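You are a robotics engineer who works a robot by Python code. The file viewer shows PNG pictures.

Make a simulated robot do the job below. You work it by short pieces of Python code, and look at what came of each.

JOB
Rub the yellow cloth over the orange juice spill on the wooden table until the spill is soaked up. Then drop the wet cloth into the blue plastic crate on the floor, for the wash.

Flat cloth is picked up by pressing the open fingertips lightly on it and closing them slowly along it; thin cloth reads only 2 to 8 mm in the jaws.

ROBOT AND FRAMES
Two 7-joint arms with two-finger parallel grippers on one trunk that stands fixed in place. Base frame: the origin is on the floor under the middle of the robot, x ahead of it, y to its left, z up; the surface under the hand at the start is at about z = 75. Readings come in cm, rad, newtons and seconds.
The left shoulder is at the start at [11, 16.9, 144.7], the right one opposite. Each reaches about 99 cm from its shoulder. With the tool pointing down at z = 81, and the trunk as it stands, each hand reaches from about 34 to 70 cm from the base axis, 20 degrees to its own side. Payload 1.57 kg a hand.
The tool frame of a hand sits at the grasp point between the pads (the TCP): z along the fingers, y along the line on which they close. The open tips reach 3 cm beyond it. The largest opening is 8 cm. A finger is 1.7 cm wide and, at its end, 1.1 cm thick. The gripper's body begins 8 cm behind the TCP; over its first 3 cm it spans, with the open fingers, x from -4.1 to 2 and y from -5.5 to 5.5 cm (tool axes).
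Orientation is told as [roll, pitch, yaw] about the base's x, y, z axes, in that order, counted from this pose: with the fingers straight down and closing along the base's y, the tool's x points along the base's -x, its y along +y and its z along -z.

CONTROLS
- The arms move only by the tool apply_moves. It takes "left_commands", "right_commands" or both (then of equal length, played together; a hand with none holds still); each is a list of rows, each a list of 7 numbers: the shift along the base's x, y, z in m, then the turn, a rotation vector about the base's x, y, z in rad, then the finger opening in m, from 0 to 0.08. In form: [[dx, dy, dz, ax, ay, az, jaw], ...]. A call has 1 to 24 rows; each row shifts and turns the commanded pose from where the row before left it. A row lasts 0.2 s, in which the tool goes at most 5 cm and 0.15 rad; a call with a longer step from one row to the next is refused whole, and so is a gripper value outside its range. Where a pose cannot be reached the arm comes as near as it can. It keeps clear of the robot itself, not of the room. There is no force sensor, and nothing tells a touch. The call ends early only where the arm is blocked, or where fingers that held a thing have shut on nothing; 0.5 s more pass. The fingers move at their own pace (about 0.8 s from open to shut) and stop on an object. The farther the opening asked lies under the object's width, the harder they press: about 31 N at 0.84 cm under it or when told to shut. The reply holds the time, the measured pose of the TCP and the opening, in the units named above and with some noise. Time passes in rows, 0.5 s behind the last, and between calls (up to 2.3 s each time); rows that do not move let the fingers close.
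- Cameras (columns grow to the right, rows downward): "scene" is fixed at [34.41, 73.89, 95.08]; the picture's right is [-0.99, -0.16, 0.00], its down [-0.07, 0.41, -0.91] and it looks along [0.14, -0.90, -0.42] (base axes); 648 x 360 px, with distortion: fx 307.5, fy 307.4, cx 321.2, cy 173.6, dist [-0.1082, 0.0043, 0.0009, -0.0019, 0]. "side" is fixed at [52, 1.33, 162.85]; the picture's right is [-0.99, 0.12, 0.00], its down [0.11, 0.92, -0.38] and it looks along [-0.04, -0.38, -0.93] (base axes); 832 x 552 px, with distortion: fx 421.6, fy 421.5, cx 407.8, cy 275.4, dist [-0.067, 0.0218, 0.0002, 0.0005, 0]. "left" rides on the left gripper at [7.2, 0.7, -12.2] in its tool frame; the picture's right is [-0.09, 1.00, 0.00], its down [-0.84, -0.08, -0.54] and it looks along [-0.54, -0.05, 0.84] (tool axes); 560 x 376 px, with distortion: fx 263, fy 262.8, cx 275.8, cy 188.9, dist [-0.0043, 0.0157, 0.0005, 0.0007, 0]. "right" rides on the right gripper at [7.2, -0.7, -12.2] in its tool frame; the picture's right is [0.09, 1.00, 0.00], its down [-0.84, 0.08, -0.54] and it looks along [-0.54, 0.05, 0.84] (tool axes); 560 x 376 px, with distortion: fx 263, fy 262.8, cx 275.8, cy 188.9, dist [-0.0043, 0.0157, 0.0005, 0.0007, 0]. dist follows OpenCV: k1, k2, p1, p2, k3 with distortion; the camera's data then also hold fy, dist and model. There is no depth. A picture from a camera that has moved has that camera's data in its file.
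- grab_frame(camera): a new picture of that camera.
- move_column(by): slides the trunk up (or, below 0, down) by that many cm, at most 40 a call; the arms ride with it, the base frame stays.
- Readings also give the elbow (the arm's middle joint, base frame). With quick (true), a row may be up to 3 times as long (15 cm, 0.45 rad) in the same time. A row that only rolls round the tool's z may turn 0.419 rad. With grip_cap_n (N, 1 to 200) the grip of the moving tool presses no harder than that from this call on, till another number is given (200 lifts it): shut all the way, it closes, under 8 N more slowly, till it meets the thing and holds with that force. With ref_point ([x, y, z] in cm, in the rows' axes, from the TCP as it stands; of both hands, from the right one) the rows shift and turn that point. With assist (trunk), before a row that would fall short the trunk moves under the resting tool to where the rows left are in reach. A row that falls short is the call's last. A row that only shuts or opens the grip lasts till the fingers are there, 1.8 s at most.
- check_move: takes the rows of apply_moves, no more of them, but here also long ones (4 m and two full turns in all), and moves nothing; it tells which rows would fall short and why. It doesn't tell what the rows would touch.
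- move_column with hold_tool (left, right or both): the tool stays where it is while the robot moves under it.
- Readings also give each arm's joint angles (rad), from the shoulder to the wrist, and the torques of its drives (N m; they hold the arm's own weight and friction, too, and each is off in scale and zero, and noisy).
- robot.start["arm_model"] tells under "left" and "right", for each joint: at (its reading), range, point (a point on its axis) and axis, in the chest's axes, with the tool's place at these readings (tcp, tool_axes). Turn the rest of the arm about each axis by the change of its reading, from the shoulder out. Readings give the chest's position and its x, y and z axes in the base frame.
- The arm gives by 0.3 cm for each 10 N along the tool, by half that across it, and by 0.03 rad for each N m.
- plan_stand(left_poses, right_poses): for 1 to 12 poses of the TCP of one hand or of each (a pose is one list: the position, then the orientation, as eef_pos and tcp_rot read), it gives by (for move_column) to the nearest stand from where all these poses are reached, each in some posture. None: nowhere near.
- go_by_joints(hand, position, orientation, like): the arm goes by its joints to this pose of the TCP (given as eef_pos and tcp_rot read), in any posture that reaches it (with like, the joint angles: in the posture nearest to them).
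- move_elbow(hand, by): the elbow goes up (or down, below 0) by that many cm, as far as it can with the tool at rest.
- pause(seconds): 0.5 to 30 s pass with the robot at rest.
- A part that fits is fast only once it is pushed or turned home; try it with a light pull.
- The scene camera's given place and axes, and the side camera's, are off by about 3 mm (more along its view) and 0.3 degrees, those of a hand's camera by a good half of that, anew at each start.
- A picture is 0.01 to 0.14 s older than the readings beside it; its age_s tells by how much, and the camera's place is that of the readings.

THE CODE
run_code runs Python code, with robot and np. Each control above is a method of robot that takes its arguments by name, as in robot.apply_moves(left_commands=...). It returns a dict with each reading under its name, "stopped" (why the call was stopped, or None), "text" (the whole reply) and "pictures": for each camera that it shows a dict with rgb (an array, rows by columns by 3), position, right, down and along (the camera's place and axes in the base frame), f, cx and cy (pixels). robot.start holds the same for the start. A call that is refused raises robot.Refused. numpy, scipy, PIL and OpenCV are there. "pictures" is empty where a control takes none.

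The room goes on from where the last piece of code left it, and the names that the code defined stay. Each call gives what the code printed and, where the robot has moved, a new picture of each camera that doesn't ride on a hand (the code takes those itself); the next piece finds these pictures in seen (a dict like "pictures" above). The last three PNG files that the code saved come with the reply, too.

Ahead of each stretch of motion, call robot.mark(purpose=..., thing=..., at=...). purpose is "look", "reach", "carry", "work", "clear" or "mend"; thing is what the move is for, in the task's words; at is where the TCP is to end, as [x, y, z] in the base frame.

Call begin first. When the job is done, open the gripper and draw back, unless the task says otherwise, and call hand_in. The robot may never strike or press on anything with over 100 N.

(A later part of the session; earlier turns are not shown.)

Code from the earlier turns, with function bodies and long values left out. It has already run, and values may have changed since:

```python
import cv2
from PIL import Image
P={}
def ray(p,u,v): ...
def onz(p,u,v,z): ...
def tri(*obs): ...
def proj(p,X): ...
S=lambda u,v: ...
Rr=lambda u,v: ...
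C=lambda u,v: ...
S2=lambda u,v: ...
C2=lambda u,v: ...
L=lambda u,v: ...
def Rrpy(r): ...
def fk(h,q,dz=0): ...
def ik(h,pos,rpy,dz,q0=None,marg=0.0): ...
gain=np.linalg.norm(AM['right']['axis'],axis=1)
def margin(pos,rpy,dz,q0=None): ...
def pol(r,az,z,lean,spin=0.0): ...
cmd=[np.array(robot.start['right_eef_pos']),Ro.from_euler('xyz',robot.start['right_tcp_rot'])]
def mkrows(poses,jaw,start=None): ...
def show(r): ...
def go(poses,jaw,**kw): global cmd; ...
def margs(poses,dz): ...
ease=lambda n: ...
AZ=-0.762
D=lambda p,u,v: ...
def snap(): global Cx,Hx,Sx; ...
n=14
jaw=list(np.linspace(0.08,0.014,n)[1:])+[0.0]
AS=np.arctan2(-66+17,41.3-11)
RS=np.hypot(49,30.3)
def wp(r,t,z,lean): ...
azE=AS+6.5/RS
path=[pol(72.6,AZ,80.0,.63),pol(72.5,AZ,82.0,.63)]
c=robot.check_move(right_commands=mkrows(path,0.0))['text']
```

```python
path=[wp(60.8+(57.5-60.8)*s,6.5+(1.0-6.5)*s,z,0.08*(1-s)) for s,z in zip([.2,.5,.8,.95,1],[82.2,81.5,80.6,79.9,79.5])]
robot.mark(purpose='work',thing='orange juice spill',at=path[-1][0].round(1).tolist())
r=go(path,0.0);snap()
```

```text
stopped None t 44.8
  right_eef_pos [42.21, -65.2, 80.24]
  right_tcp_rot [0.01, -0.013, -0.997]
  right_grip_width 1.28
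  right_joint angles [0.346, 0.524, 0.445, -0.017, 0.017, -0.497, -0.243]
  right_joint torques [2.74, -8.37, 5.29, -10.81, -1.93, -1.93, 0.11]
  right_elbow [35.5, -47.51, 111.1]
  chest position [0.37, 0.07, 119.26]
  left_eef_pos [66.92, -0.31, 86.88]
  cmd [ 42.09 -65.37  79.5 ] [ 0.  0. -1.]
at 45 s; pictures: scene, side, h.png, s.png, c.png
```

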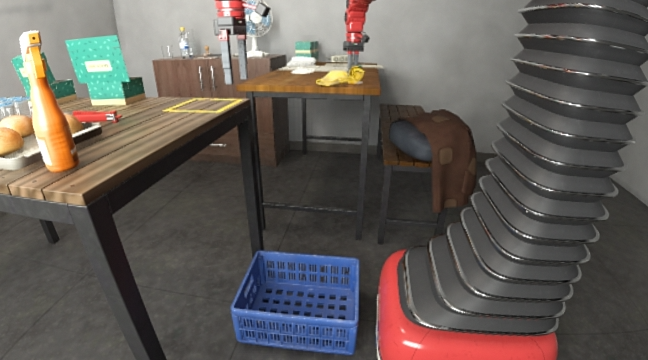

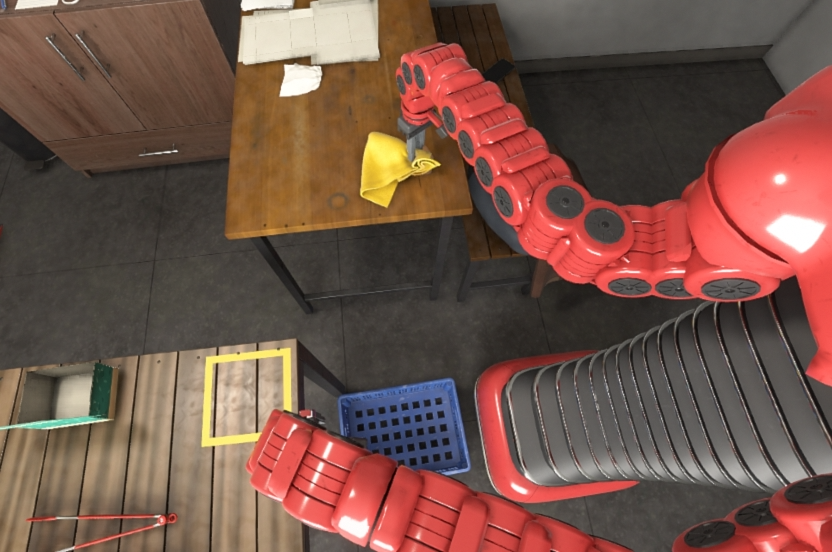

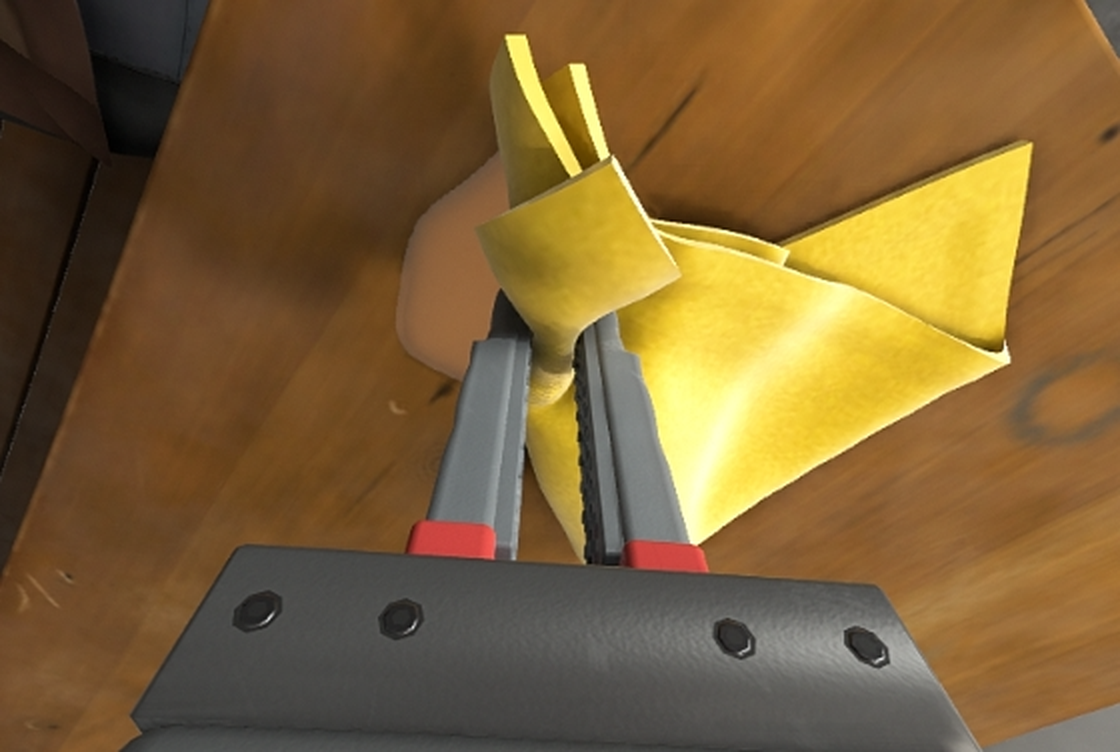

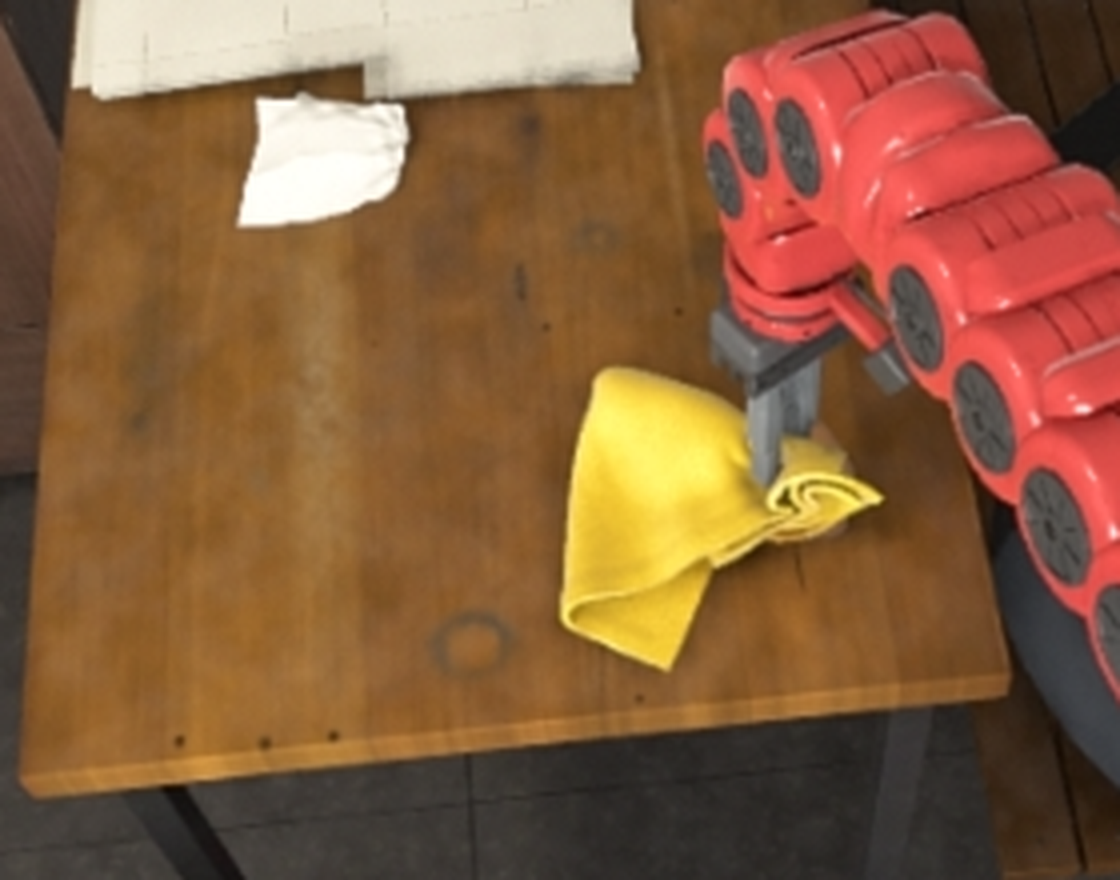

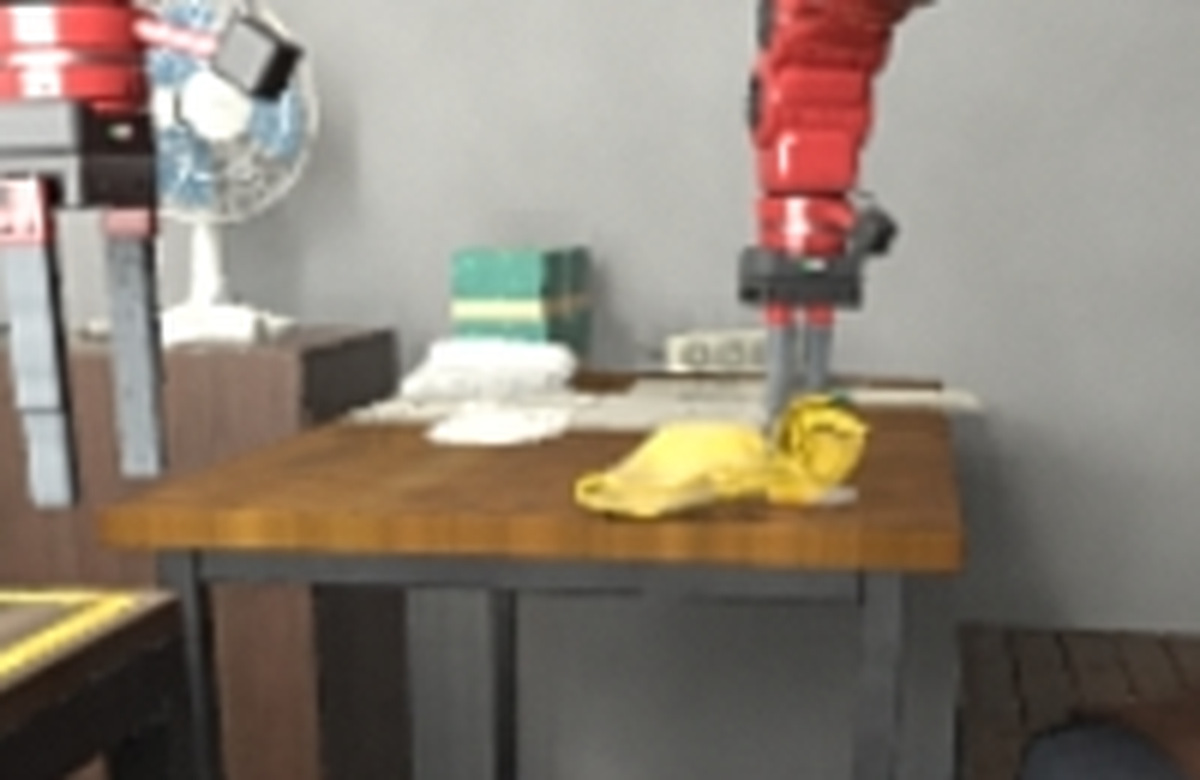

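```python
def leanr(r): return 0.0+min(0,(r-56)*0.025)
def strokes(pts,z,n=5):
    out=[]
    for (ra,ta),(rb,tb) in zip(pts[:-1],pts[1:]):
        for k,s in enumerate(ease(n)):
            rr=ra+(rb-ra)*(k+1)/n
            out.append(wp(rr,ta+(tb-ta)*s,z,leanr(rr)))
    return out
def force(r,ref):
    q=np.array(r['right_joint angles']);J=np.zeros((3,7));p0=fk('right',q)[0]+fk('right',q)[1][:,2]*4
    for i in range(7):
        q2=q.copy();q2[i]+=1e-4;p,R,_=fk('right',q2);J[:,i]=(p+R[:,2]*4-p0)/1e-4/100/gain[i]
    return np.linalg.lstsq(J.T,-(np.array(r['right_joint torques'])-ref),rcond=None)[0].round(1)
ref=np.array([0.0,13.5,0.0,3.0,0,-0.2,0.05])
print('F before',force(r,ref))
path=strokes([(57.5,1),(58,-5.5),(55.5,3),(53.5,-5.5),(53,3)],80.2)
c=robot.check_move(right_commands=mkrows(path,0.0))['text'];print(c,min(margs(path,-17)))
if c.startswith('every'):
    robot.mark(purpose='work',thing='orange juice spill',at=path[-1][0].round(1).tolist())
    r=go(path,0.0);snap();print('F',force(r,ref))
```

```text
F before [11.  -6.7 46.3]
every row is in reach 0.06
stopped None t 49.5
  right_eef_pos [41.02, -60.31, 80.4]
  right_tcp_rot [-0.003, 0.071, -0.97]
  right_grip_width 1.22
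  right_joint angles [0.106, 0.543, 0.579, -0.028, -0.072, -0.517, -0.288]
  right_joint torques [-0.32, 10.38, -1.71, 2.5, 0.09, -0.63, -0.23]
  right_elbow [36.15, -43.78, 111.81]
  chest position [0.43, -0.13, 118.91]
  left_eef_pos [66.95, -0.34, 86.9]
  cmd [ 41.18 -60.57  80.2 ] [ 0.     0.075 -0.965]
F [-1.8  1.1 11. ]
at 49 s; pictures: scene, side, h.png, s.png, c.png
```

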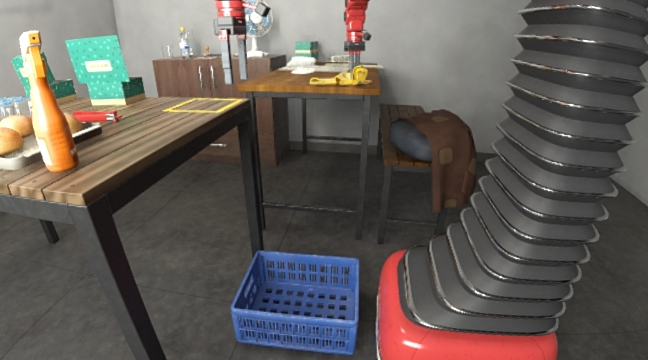

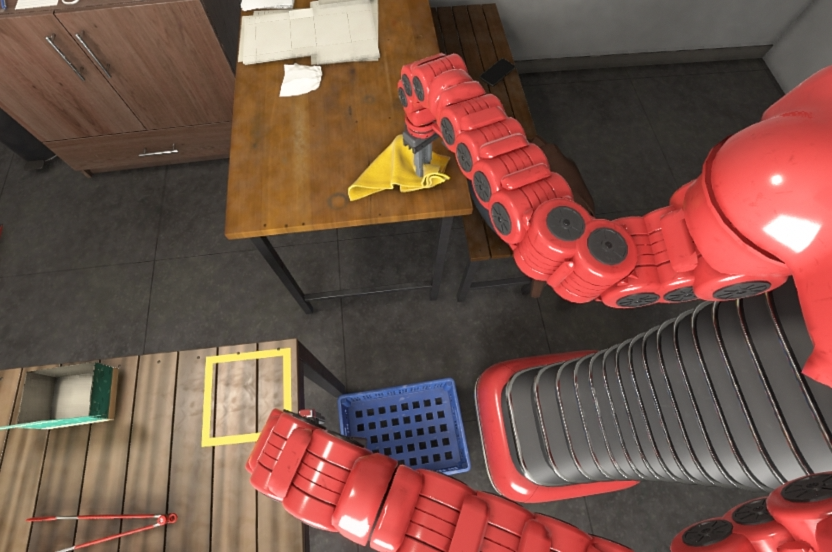

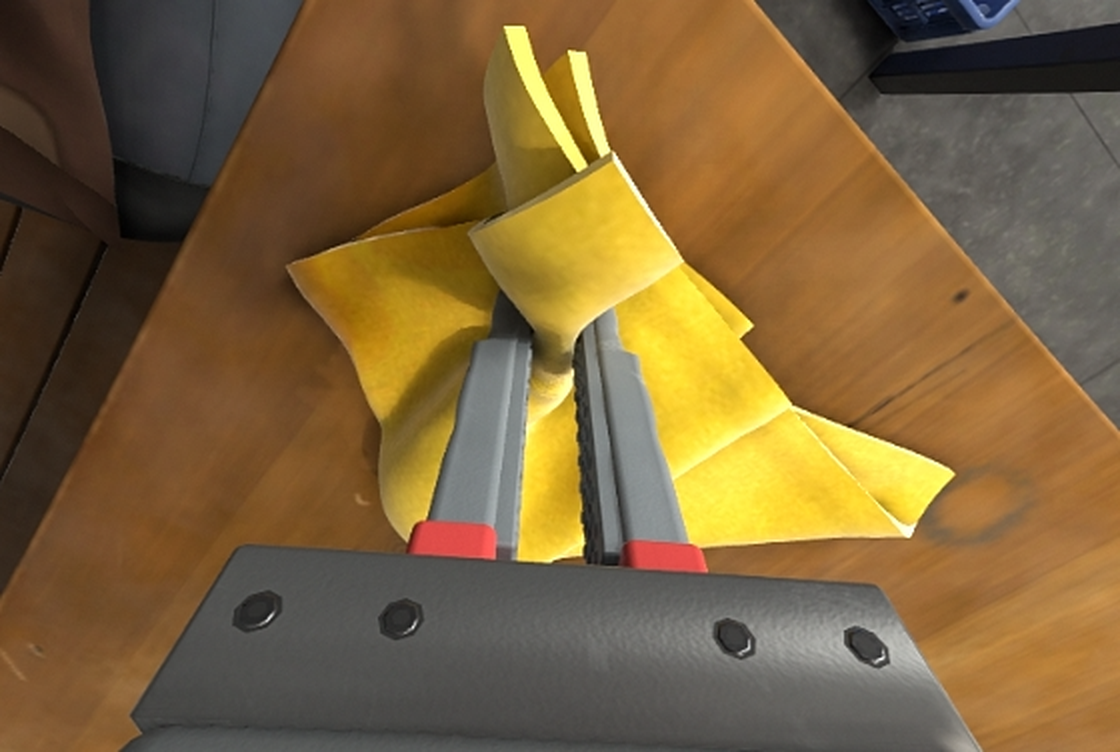

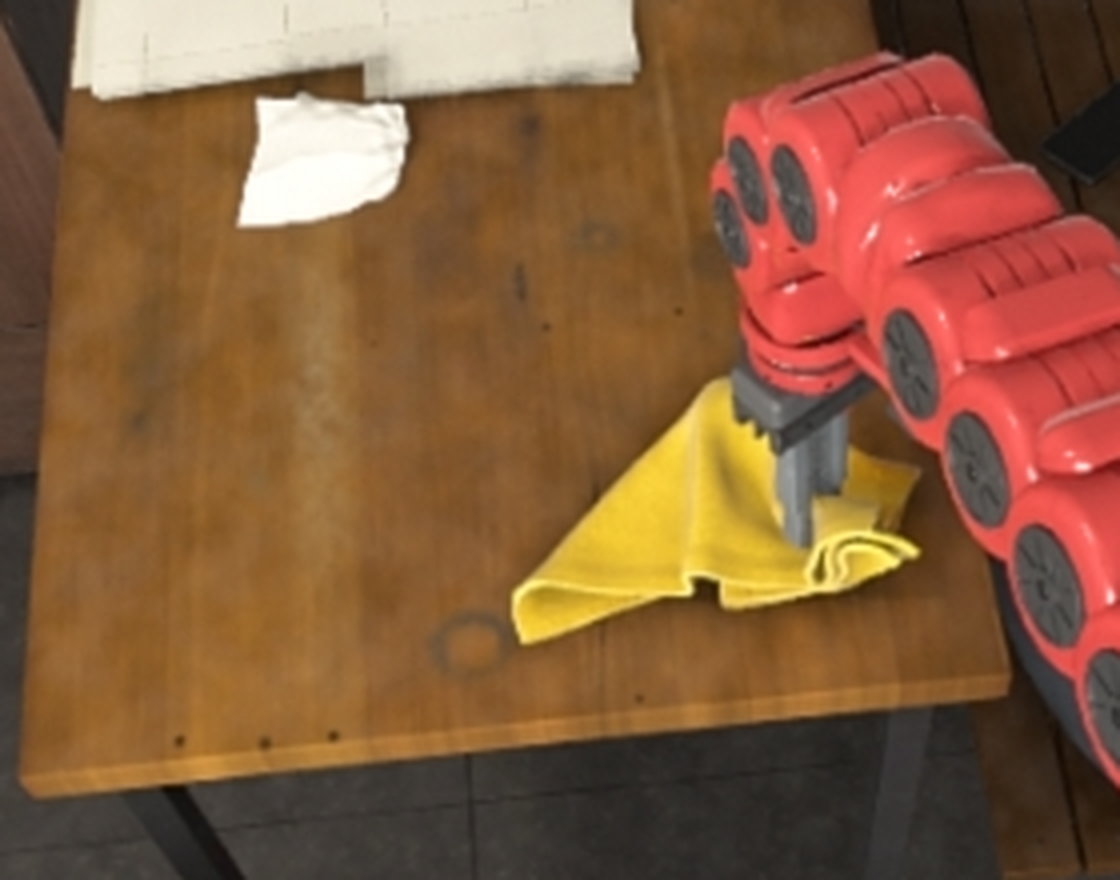

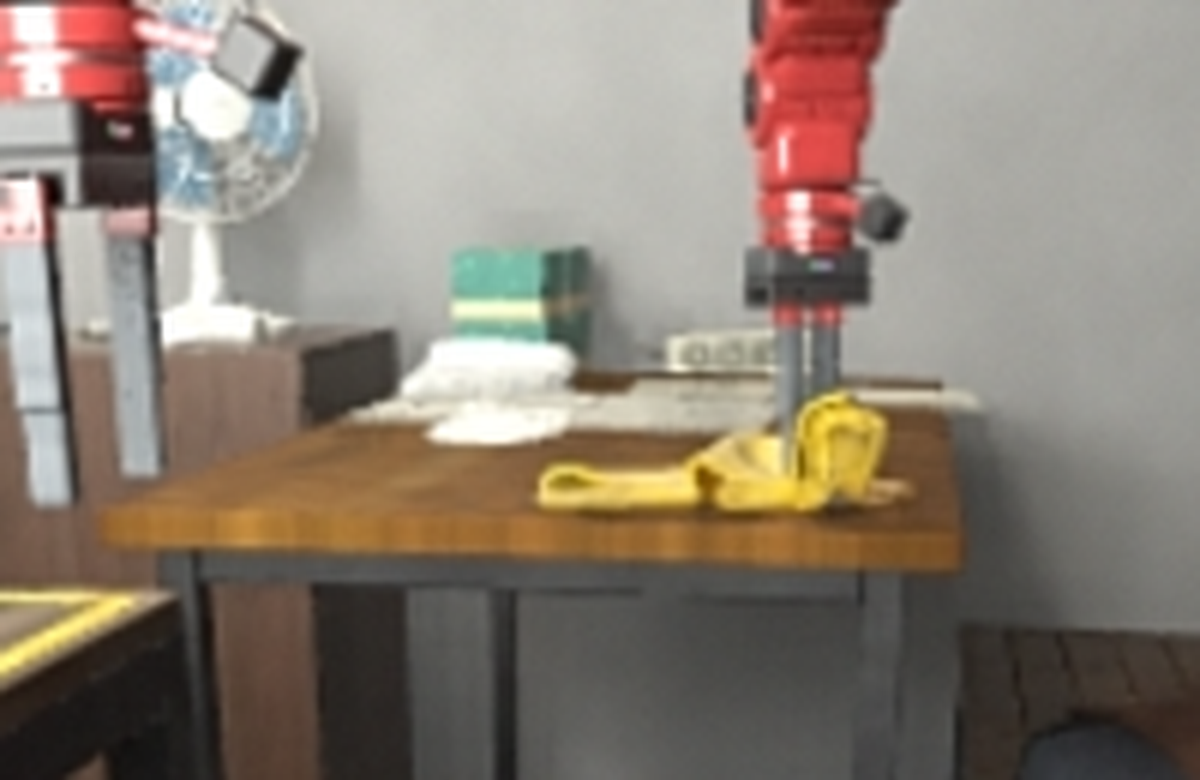

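```python
path=strokes([(53,3),(55.5,-5),(57.5,4),(59.5,-5),(61.3,4),(61.3,-4.5),(58,3.5)],79.9,n=4)
c=robot.check_move(right_commands=mkrows(path,0.0))['text'];print(c,min(margs(path,-17)))
if c.startswith('every'):
    robot.mark(purpose='work',thing='orange juice spill',at=path[-1][0].round(1).tolist())
    r=go(path,0.0);snap();print('F',force(r,ref))
```

```text
every row is in reach 0.08
stopped None t 54.7
  right_eef_pos [44.48, -64.42, 80.07]
  right_tcp_rot [-0.002, -0.004, -0.964]
  right_grip_width 1.22
  right_joint angles [0.363, 0.541, 0.408, -0.042, -0.04, -0.48, -0.209]
  right_joint torques [0.09, 14.01, -0.23, 2.14, 0.2, 0.0, -0.18]
  right_elbow [36.94, -47.03, 111.48]
  chest position [0.41, -0.09, 119.12]
  left_eef_pos [67.12, -0.23, 86.86]
  cmd [ 44.44 -64.39  79.9 ] [ 0.     0.    -0.956]
F [ 0.1 -0.9 -0.8]
at 55 s; pictures: scene, side, h.png, s.png, c.png
```

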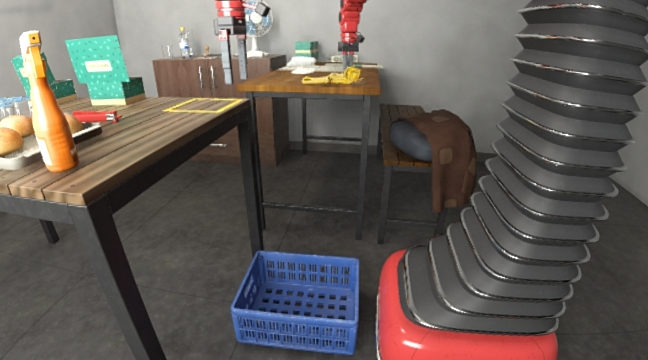

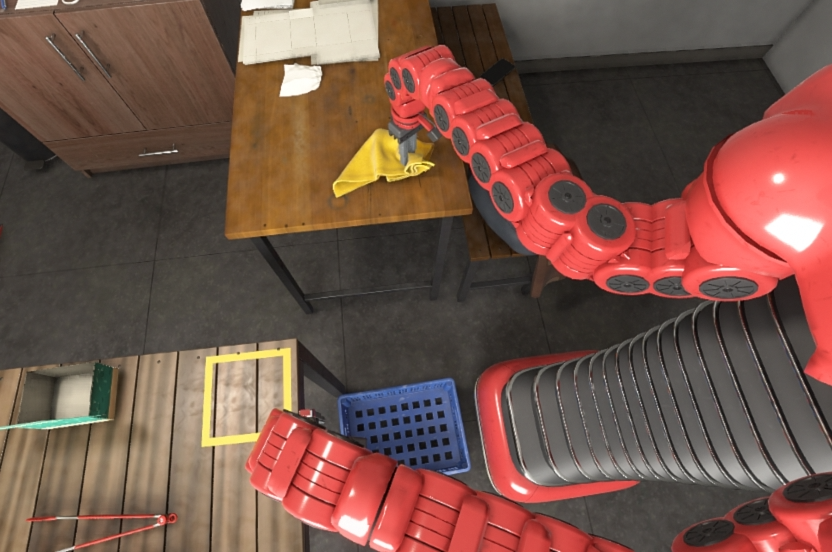

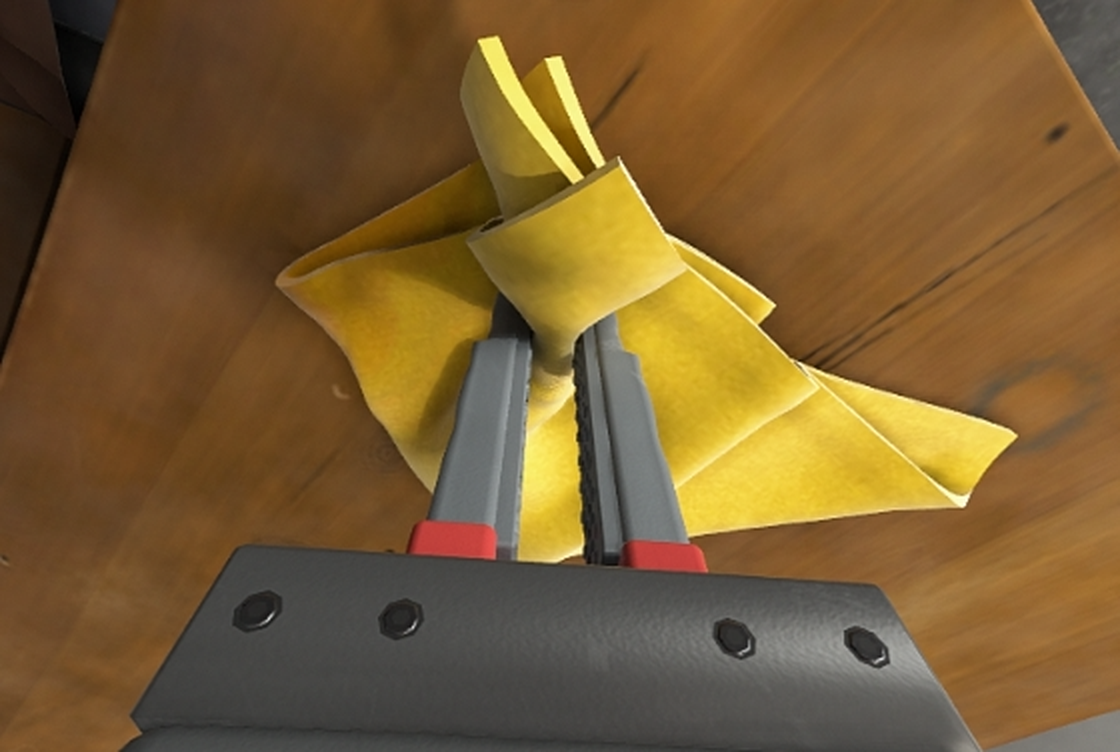

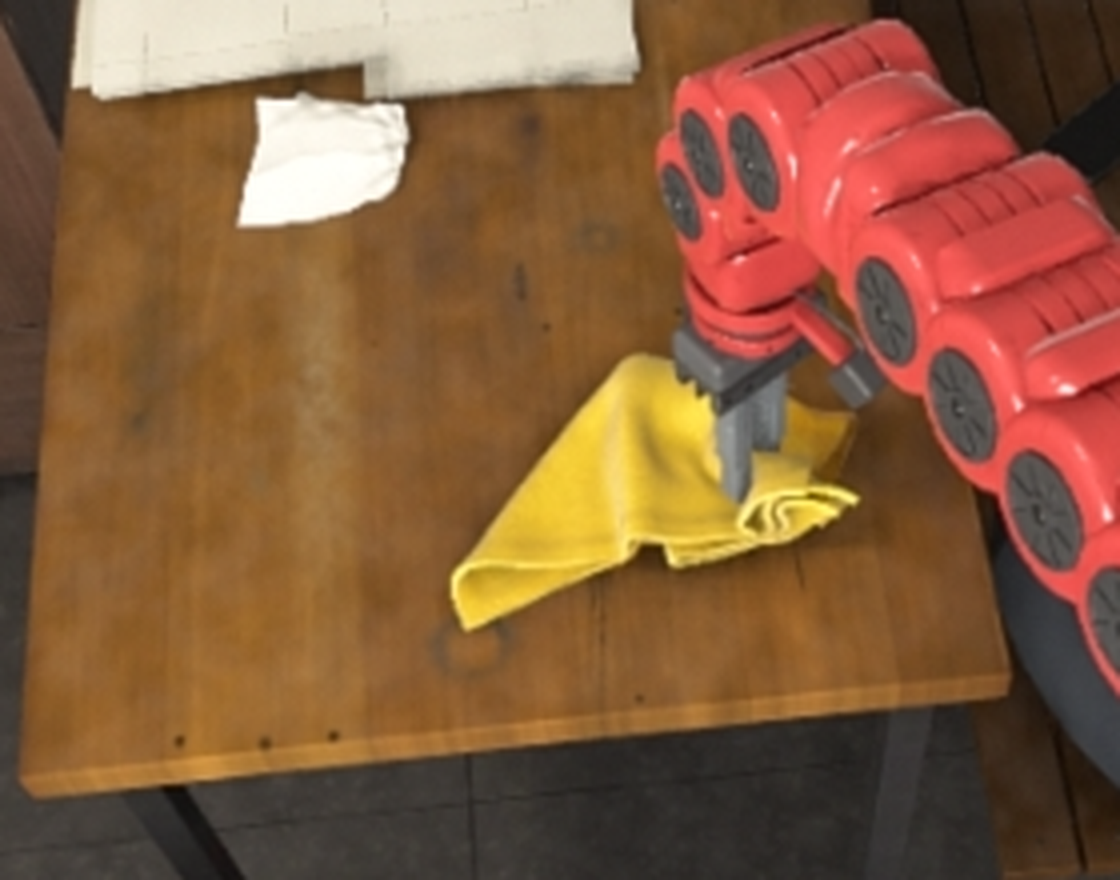

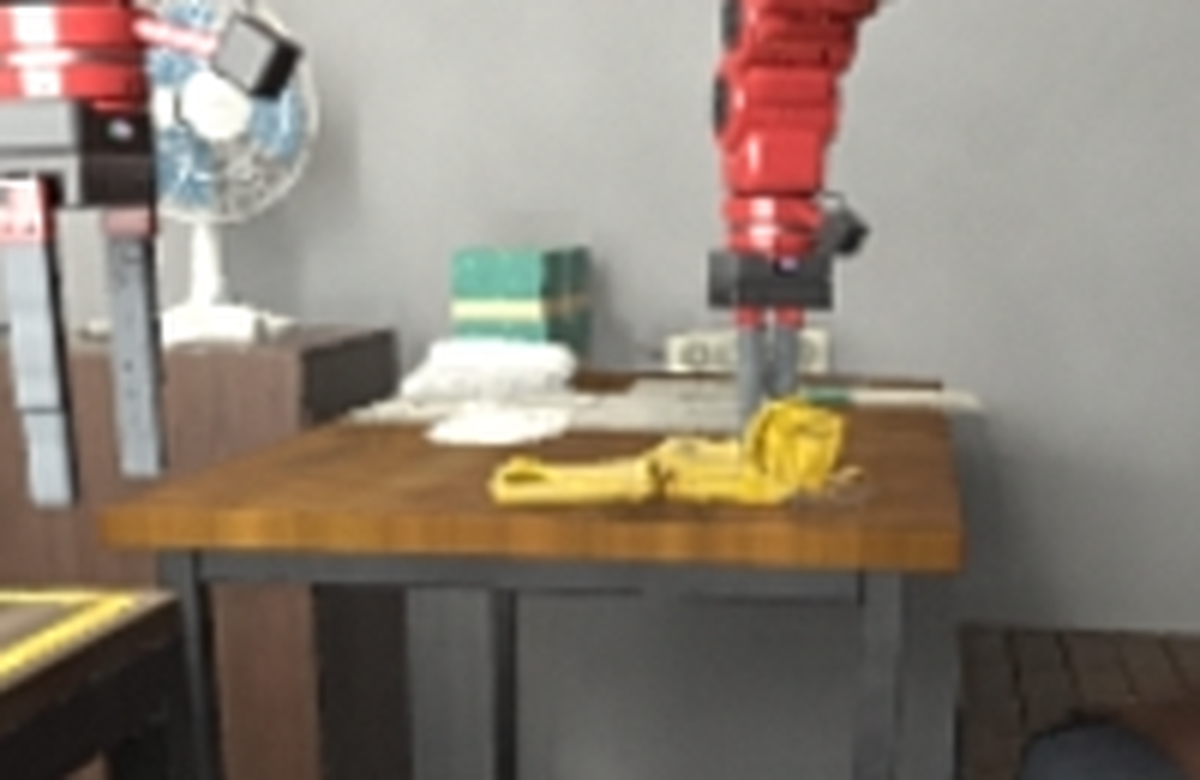

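```python
path=strokes([(58,3.5),(56.5,-5)],79.5,n=5)
for s in ease(10):
    t=-5+20*s
    path.append(wp(56.5+3*s**2,t,79.5+max(0,t-6)/9*2.0,0))
c=robot.check_move(right_commands=mkrows(path,0.0))['text'];print(c,min(margs(path,-17)))
if c.startswith('every'):
    robot.mark(purpose='work',thing='orange juice spill',at=path[-1][0].round(1).tolist())
    r=go(path,0.0);snap();print('F',force(r,ref))
    sp=np.array([[41.6,-71.2,75],[37.7,-66.4,75],[39.2,-61,75],[43,-61.1,75],[45.3,-65.2,75],[44,-70.2,75]])
    print((proj(Hx,sp)*2).round())
```

```text
every row is in reach 0.19
stopped None t 58.1
  right_eef_pos [54.35, -57.75, 81.6]
  right_tcp_rot [-0.004, -0.001, -0.757]
  right_grip_width 1.22
  right_joint angles [0.283, 0.545, 0.325, -0.031, -0.038, -0.496, -0.169]
  right_joint torques [0.29, 15.79, -0.45, 2.97, 0.17, 0.1, -0.25]
  right_elbow [43.0, -42.21, 112.32]
  chest position [0.44, -0.07, 119.12]
  left_eef_pos [67.12, -0.25, 86.86]
  cmd [ 54.27 -57.84  81.5 ] [ 0.     0.    -0.757]
F [ 0.3 -0.6 -4.6]
[[ 29. 220.]
 [-50.   3.]
 [102. -92.]
 [232.  50.]
 [222. 198.]
 [112. 255.]]
at 58 s; pictures: scene, side, h.png, s.png, c.png
```

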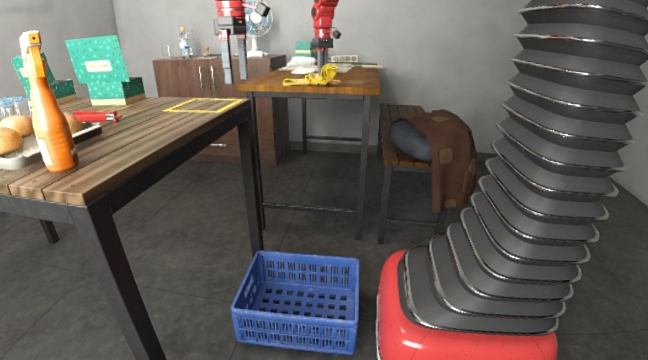

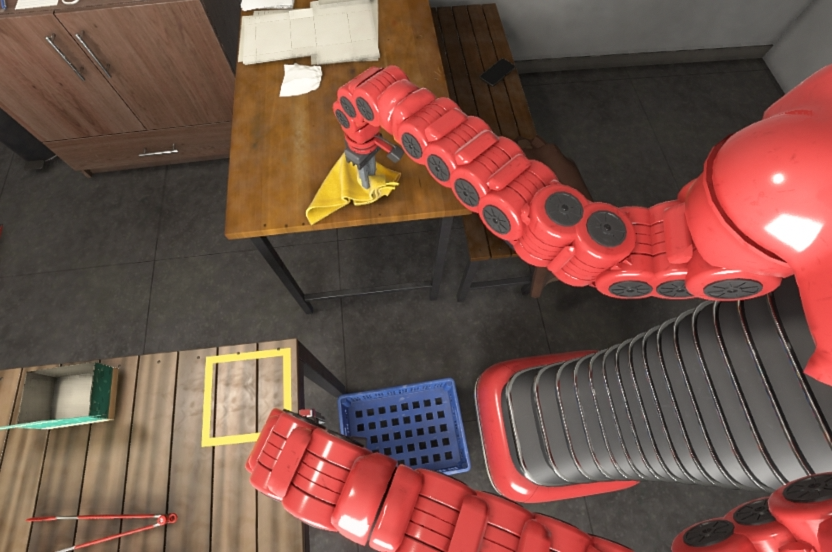

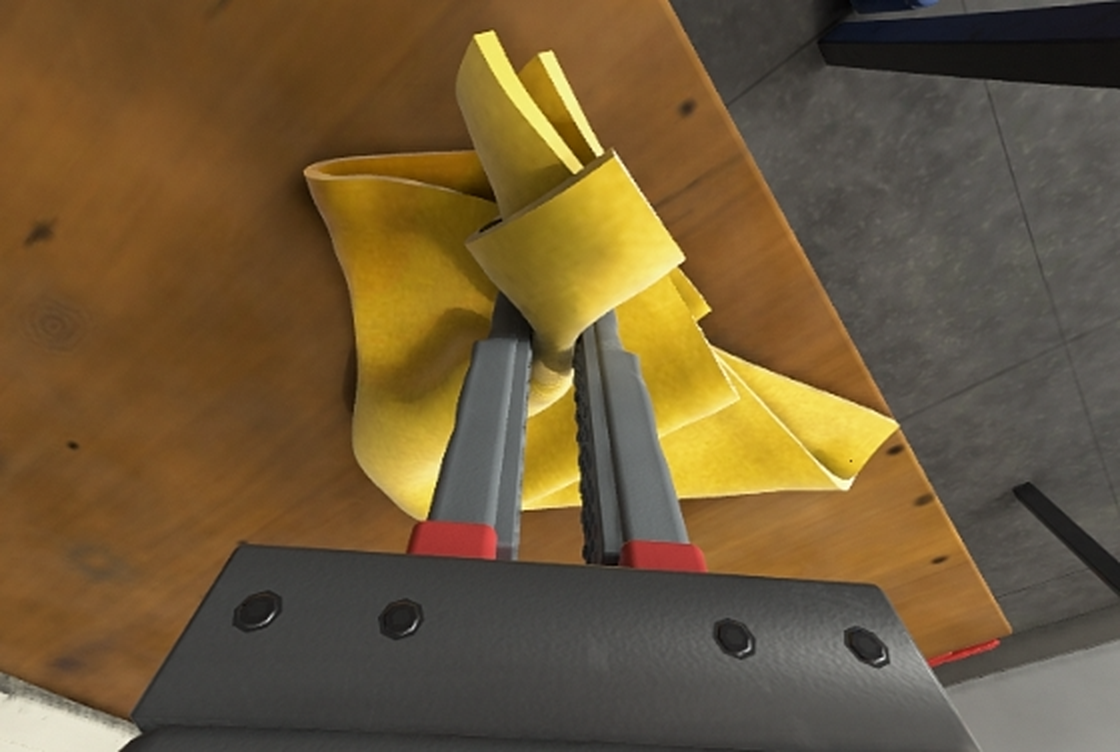

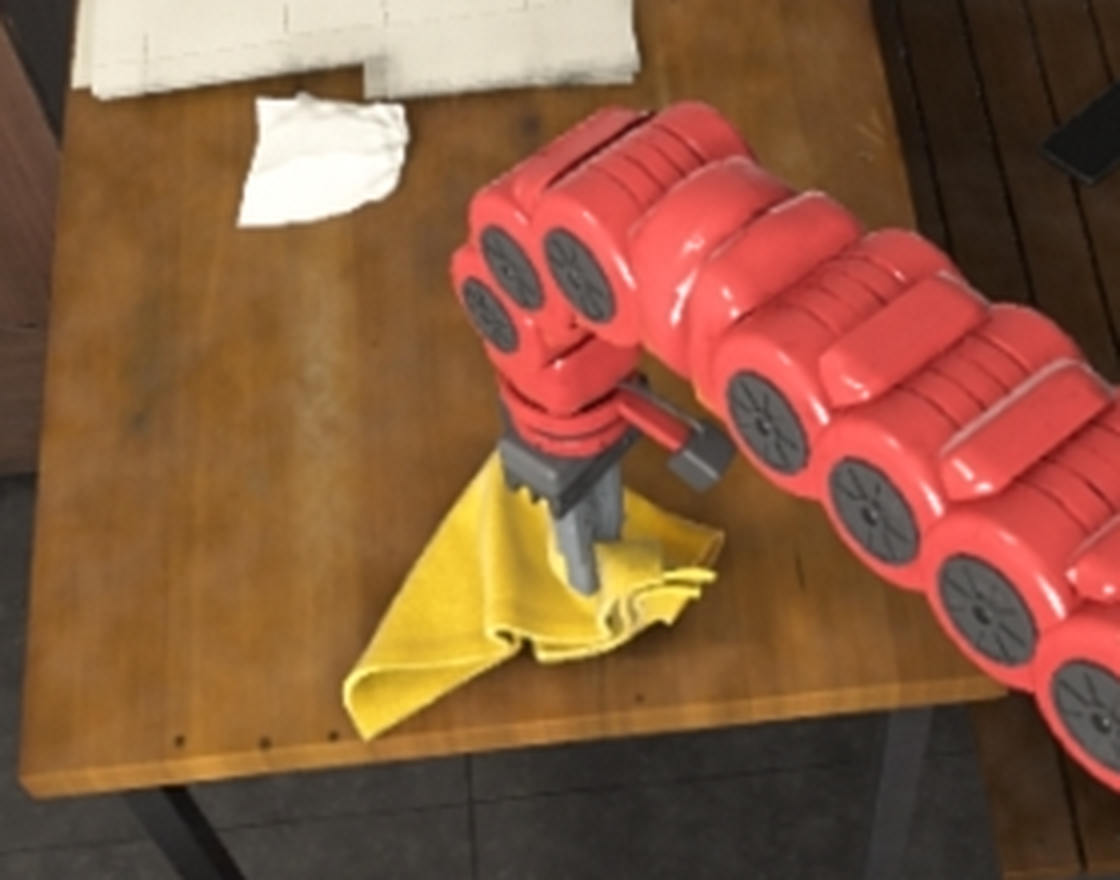

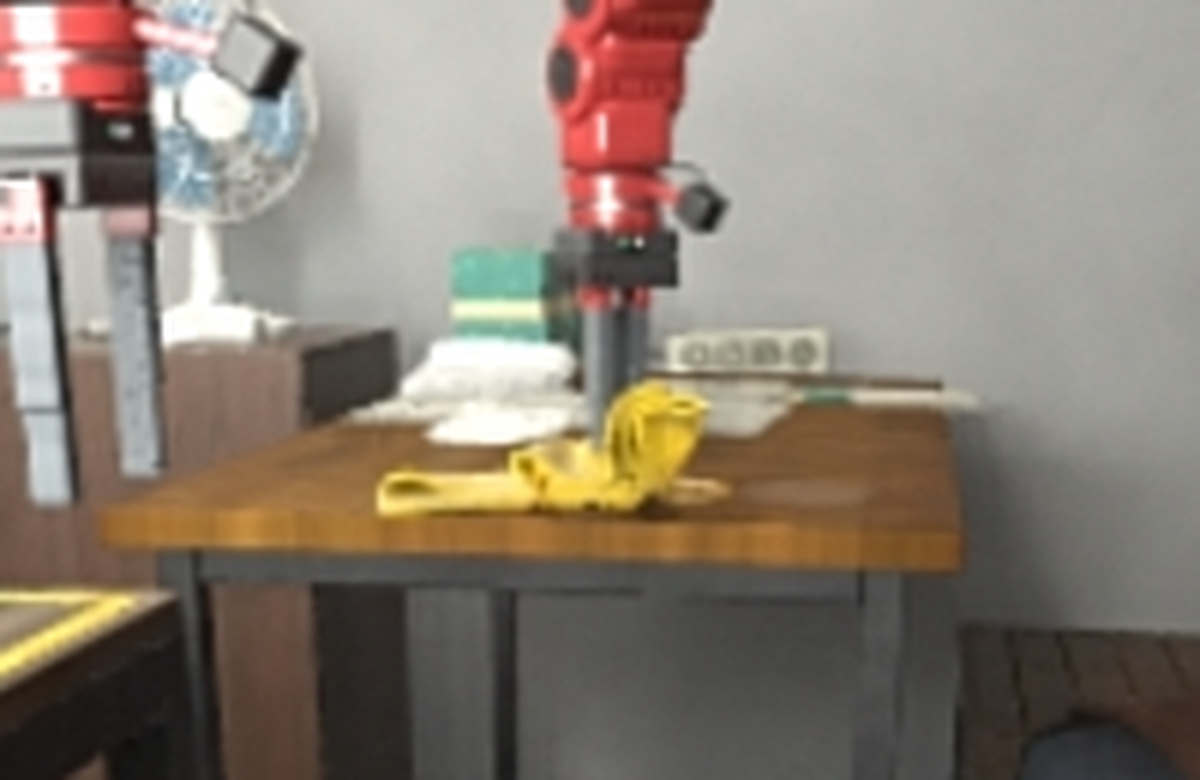

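```python
def avg(cam,n=8):
    fs=[robot.grab_frame(camera=cam)['pictures'][cam] for _ in range(n)]
    p=dict(fs[-1]);p['rgb']=np.mean([f['rgb'].astype(float) for f in fs],0);return p
def top(p,x0=28,x1=58,y0=-81,y1=-51,k=18):
    xs=np.linspace(x1,x0,(x1-x0)*k);ys=np.linspace(y0,y1,(y1-y0)*k)
    X,Y=np.meshgrid(xs,ys);uv=proj(p,np.c_[X.ravel(),Y.ravel(),np.full(X.size,75.)]).astype(np.float32)
    return cv2.remap(p['rgb'].astype(np.float32),uv[:,0].reshape(X.shape),uv[:,1].reshape(X.shape),cv2.INTER_CUBIC)
Ca=avg('scene');Ha=avg('right',4);Sa=avg('side',4)
cr=lambda a:cv2.resize(a[68:98,325:385].astype(np.float32),None,fx=16,fy=16,interpolation=cv2.INTER_CUBIC)
Image.fromarray(np.clip(np.vstack([cr(P['scene']['rgb']),cr(Ca['rgb'])])*1.4,0,255).astype('uint8')).save('c.png')
Image.fromarray(np.clip(np.vstack([np.hstack([top(P['right']),top(Ha)]),np.hstack([top(P['side']),top(Sa)])])*1.4,0,255).astype('uint8')).save('t.png')
print(Ca['rgb'][78:87,343:368:2,2].round());print(P['scene']['rgb'][78:87,343:368:2,2])
```

```text
[[55. 55. 57. 56. 57. 56. 54. 51. 50. 51. 52. 52. 51.]
 [49. 51. 50. 52. 54. 55. 58. 57. 56. 56. 56. 54. 53.]
 [46. 58. 62. 69. 72. 70. 71. 71. 67. 65. 63. 59. 55.]
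 [54. 68. 73. 78. 80. 78. 78. 78. 76. 74. 72. 63. 54.]
 [54. 68. 74. 78. 79. 81. 81. 81. 81. 80. 74. 60. 51.]
 [50. 58. 64. 68. 70. 76. 76. 76. 76. 74. 66. 51. 50.]
 [47. 48. 50. 52. 54. 60. 60. 61. 61. 61. 56. 50. 50.]
 [46. 45. 50. 52. 52. 50. 52. 54. 54. 56. 54. 53. 54.]
 [35. 38. 42. 46. 49. 49. 52. 52. 53. 54. 53. 52. 53.]]
[[ 63  63  61  63  62  61  58  56  55  55  56  55  56]
 [ 59  57  58  62  62  62  65  64  60  60  59  59  58]
 [ 57  61 101 123 123 120 118 115  87  66  63  59  61]
 [ 59  80 129 145 146 145 145 144 126 109  71  57  59]
 [ 60  77 109 139 138 136 141 149 146 130  76  57  55]
 [ 59  62  71 104 101 100 110 120 119 103  68  57  56]
 [ 61  59  54  53  48  46  50  58  56  57  62  57  56]
 [ 61  60  61  62  59  53  57  60  53  55  60  61  62]
 [ 52  53  56  61  65  62  64  63  63  63  59  59  61]]
at 58 s; pictures: c.png, t.png
```

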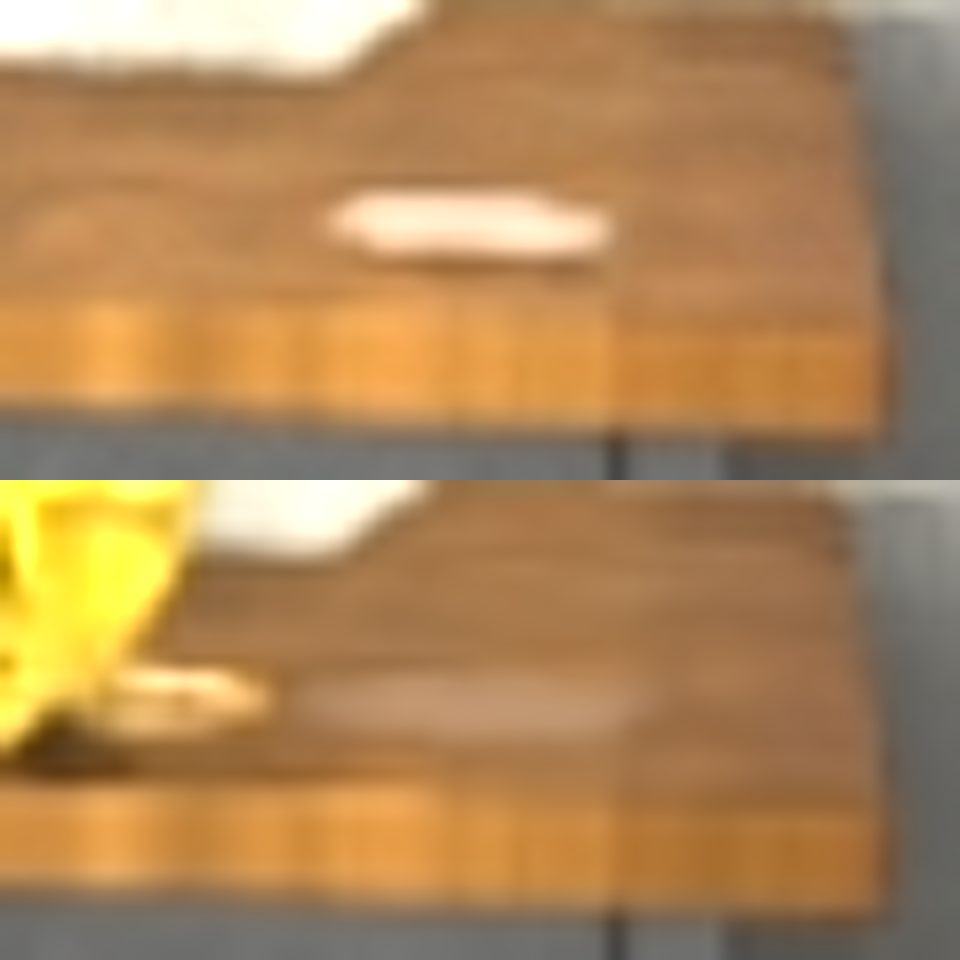

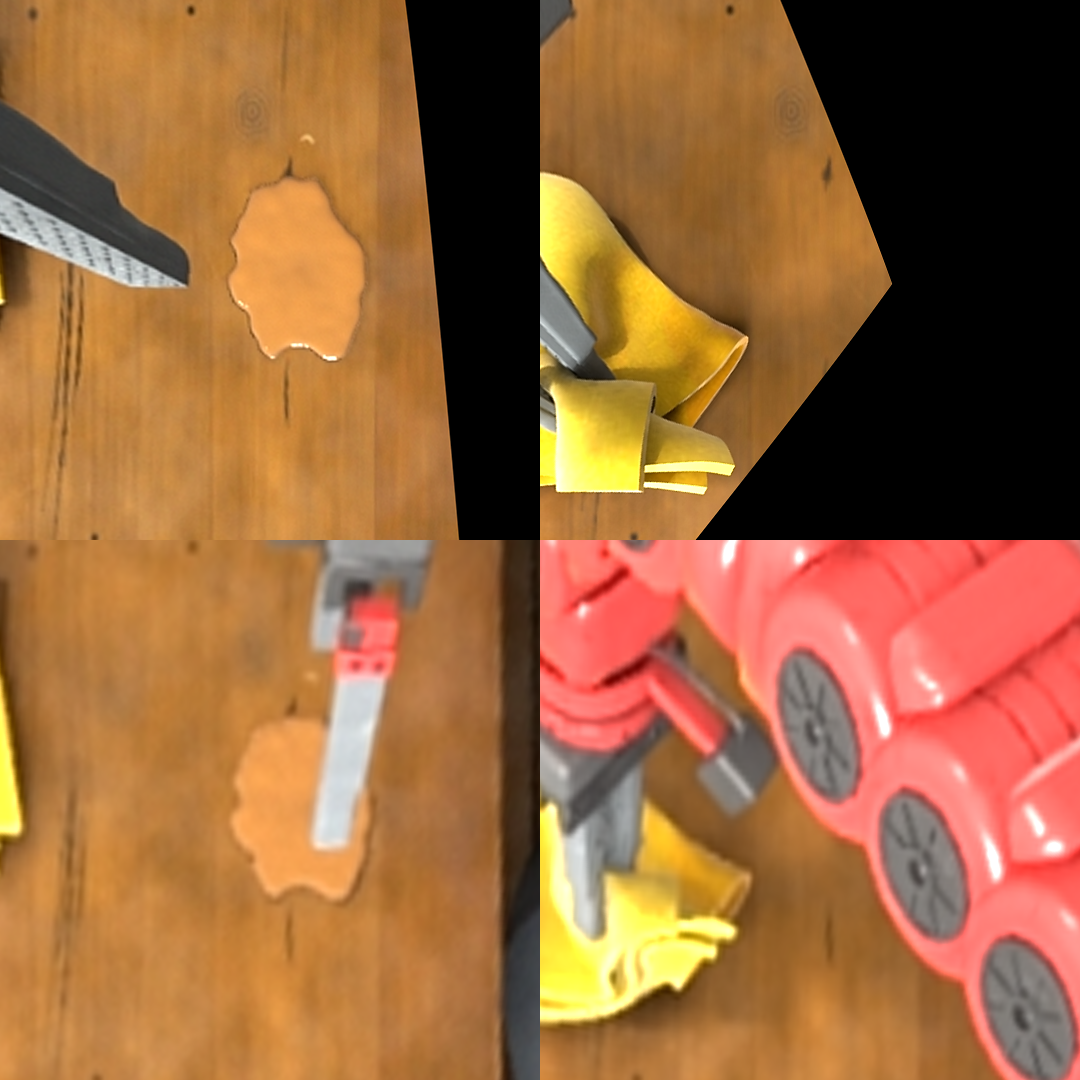

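```python
def sheen():
    a=avg('scene',8)['rgb'];return round(a[81:83,349:362,2].mean(),1),round(a[76:79,349:362,2].mean(),1)
print(sheen())
r=robot.pause(seconds=8);print(r['t'],r['right_grip_width'],sheen())
```

```text
(np.float64(79.2), np.float64(53.3))
66.2 1.22 (np.float64(66.1), np.float64(53.2))
at 66 s; pictures: scene, side
```

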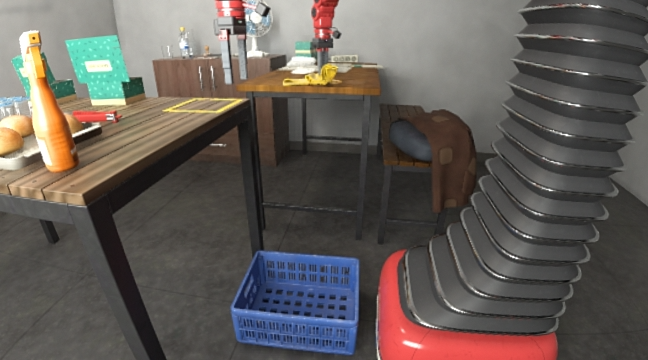

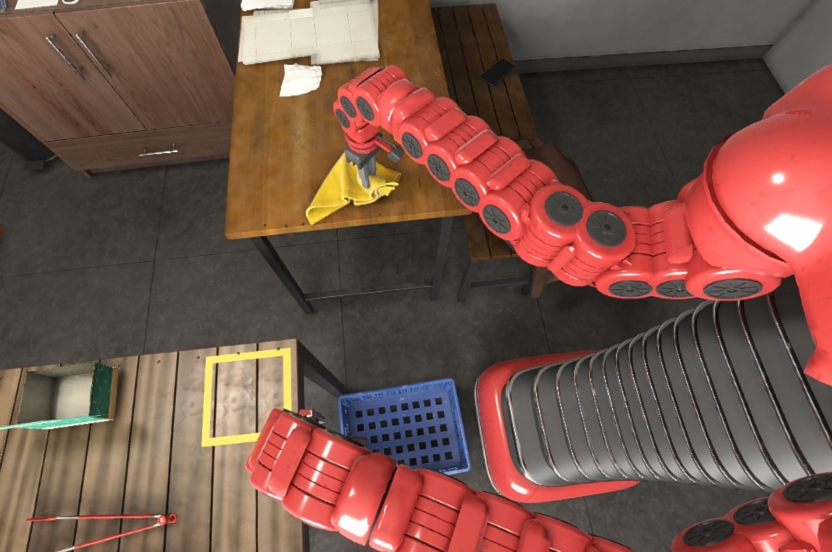

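```python
from scipy.interpolate import PchipInterpolator
azc=AS+15/RS
W=np.array([[59.5,azc,81.5,0,0],[57.5,azc+.03,89,-.05,0],[54.5,-.60,92,-.12,-.05],[52,-.40,86,-.18,-.15],[49.5,-.20,73,-.16,-.25],[46.5,.04,60.5,-.08,-.35],[44.2,.313,53,0,-.45]])
pp=np.array([pol(*w)[0] for w in W]);print(pp.round(1))
u=np.r_[0,np.cumsum(np.linalg.norm(np.diff(pp,axis=0),axis=1))];f=PchipInterpolator(u,W)
v=np.minimum(1,np.minimum(np.arange(1,25)/4,np.arange(24,0,-1)/4));ss=np.cumsum(v)/v.sum()*u[-1]
path=[pol(*f(s)) for s in ss];rows=np.array(mkrows(path,0.0))
print(np.linalg.norm(rows[:,:3],axis=1).max(),np.linalg.norm(rows[:,3:6],axis=1).max())
q=np.array(r['right_joint angles'])
for p,R in path[::2]+[path[-1]]:
    m,q=margin(p,R.as_euler('xyz'),-17,q);print(p.round(0),round(m,2),fk('right',q,-17)[2][3].round(0))
print(robot.check_move(right_commands=rows.tolist())['text'])
```

```text
[[ 54.3 -57.8  81.5]
 [ 54.  -55.2  89. ]
 [ 56.  -47.8  92. ]
 [ 58.9 -37.2  86. ]
 [ 59.5 -26.8  73. ]
 [ 57.5 -15.1  60.5]
 [ 53.1  -3.4  53. ]]
0.039028078222310476 0.04845594818414158
[ 54. -58.  83.] 0.33 [ 42. -40. 108.]
[ 54. -56.  87.] 0.24 [ 43. -38. 110.]
[ 55. -51.  91.] 0.11 [ 45. -34. 112.]
[ 57. -44.  91.] 0.07 [ 46. -29. 112.]
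[ 59. -38.  87.] 0.03 [ 47. -25. 113.]
[ 59. -33.  82.] 0.04 [ 47. -23. 113.]
[ 60. -29.  75.] 0.17 [ 49. -22. 111.]
[ 59. -24.  70.] 0.33 [ 50. -19. 108.]
[ 58. -19.  64.] 0.48 [ 50. -16. 104.]
[ 57. -14.  59.] 0.57 [ 48. -11. 100.]
[55. -8. 56.] 0.65 [46. -7. 96.]
[53. -4. 53.] 0.71 [44. -4. 94.]
[53. -3. 53.] 0.72 [44. -4. 94.]
every row is in reach
at 66 s; pictures: scene, side
```

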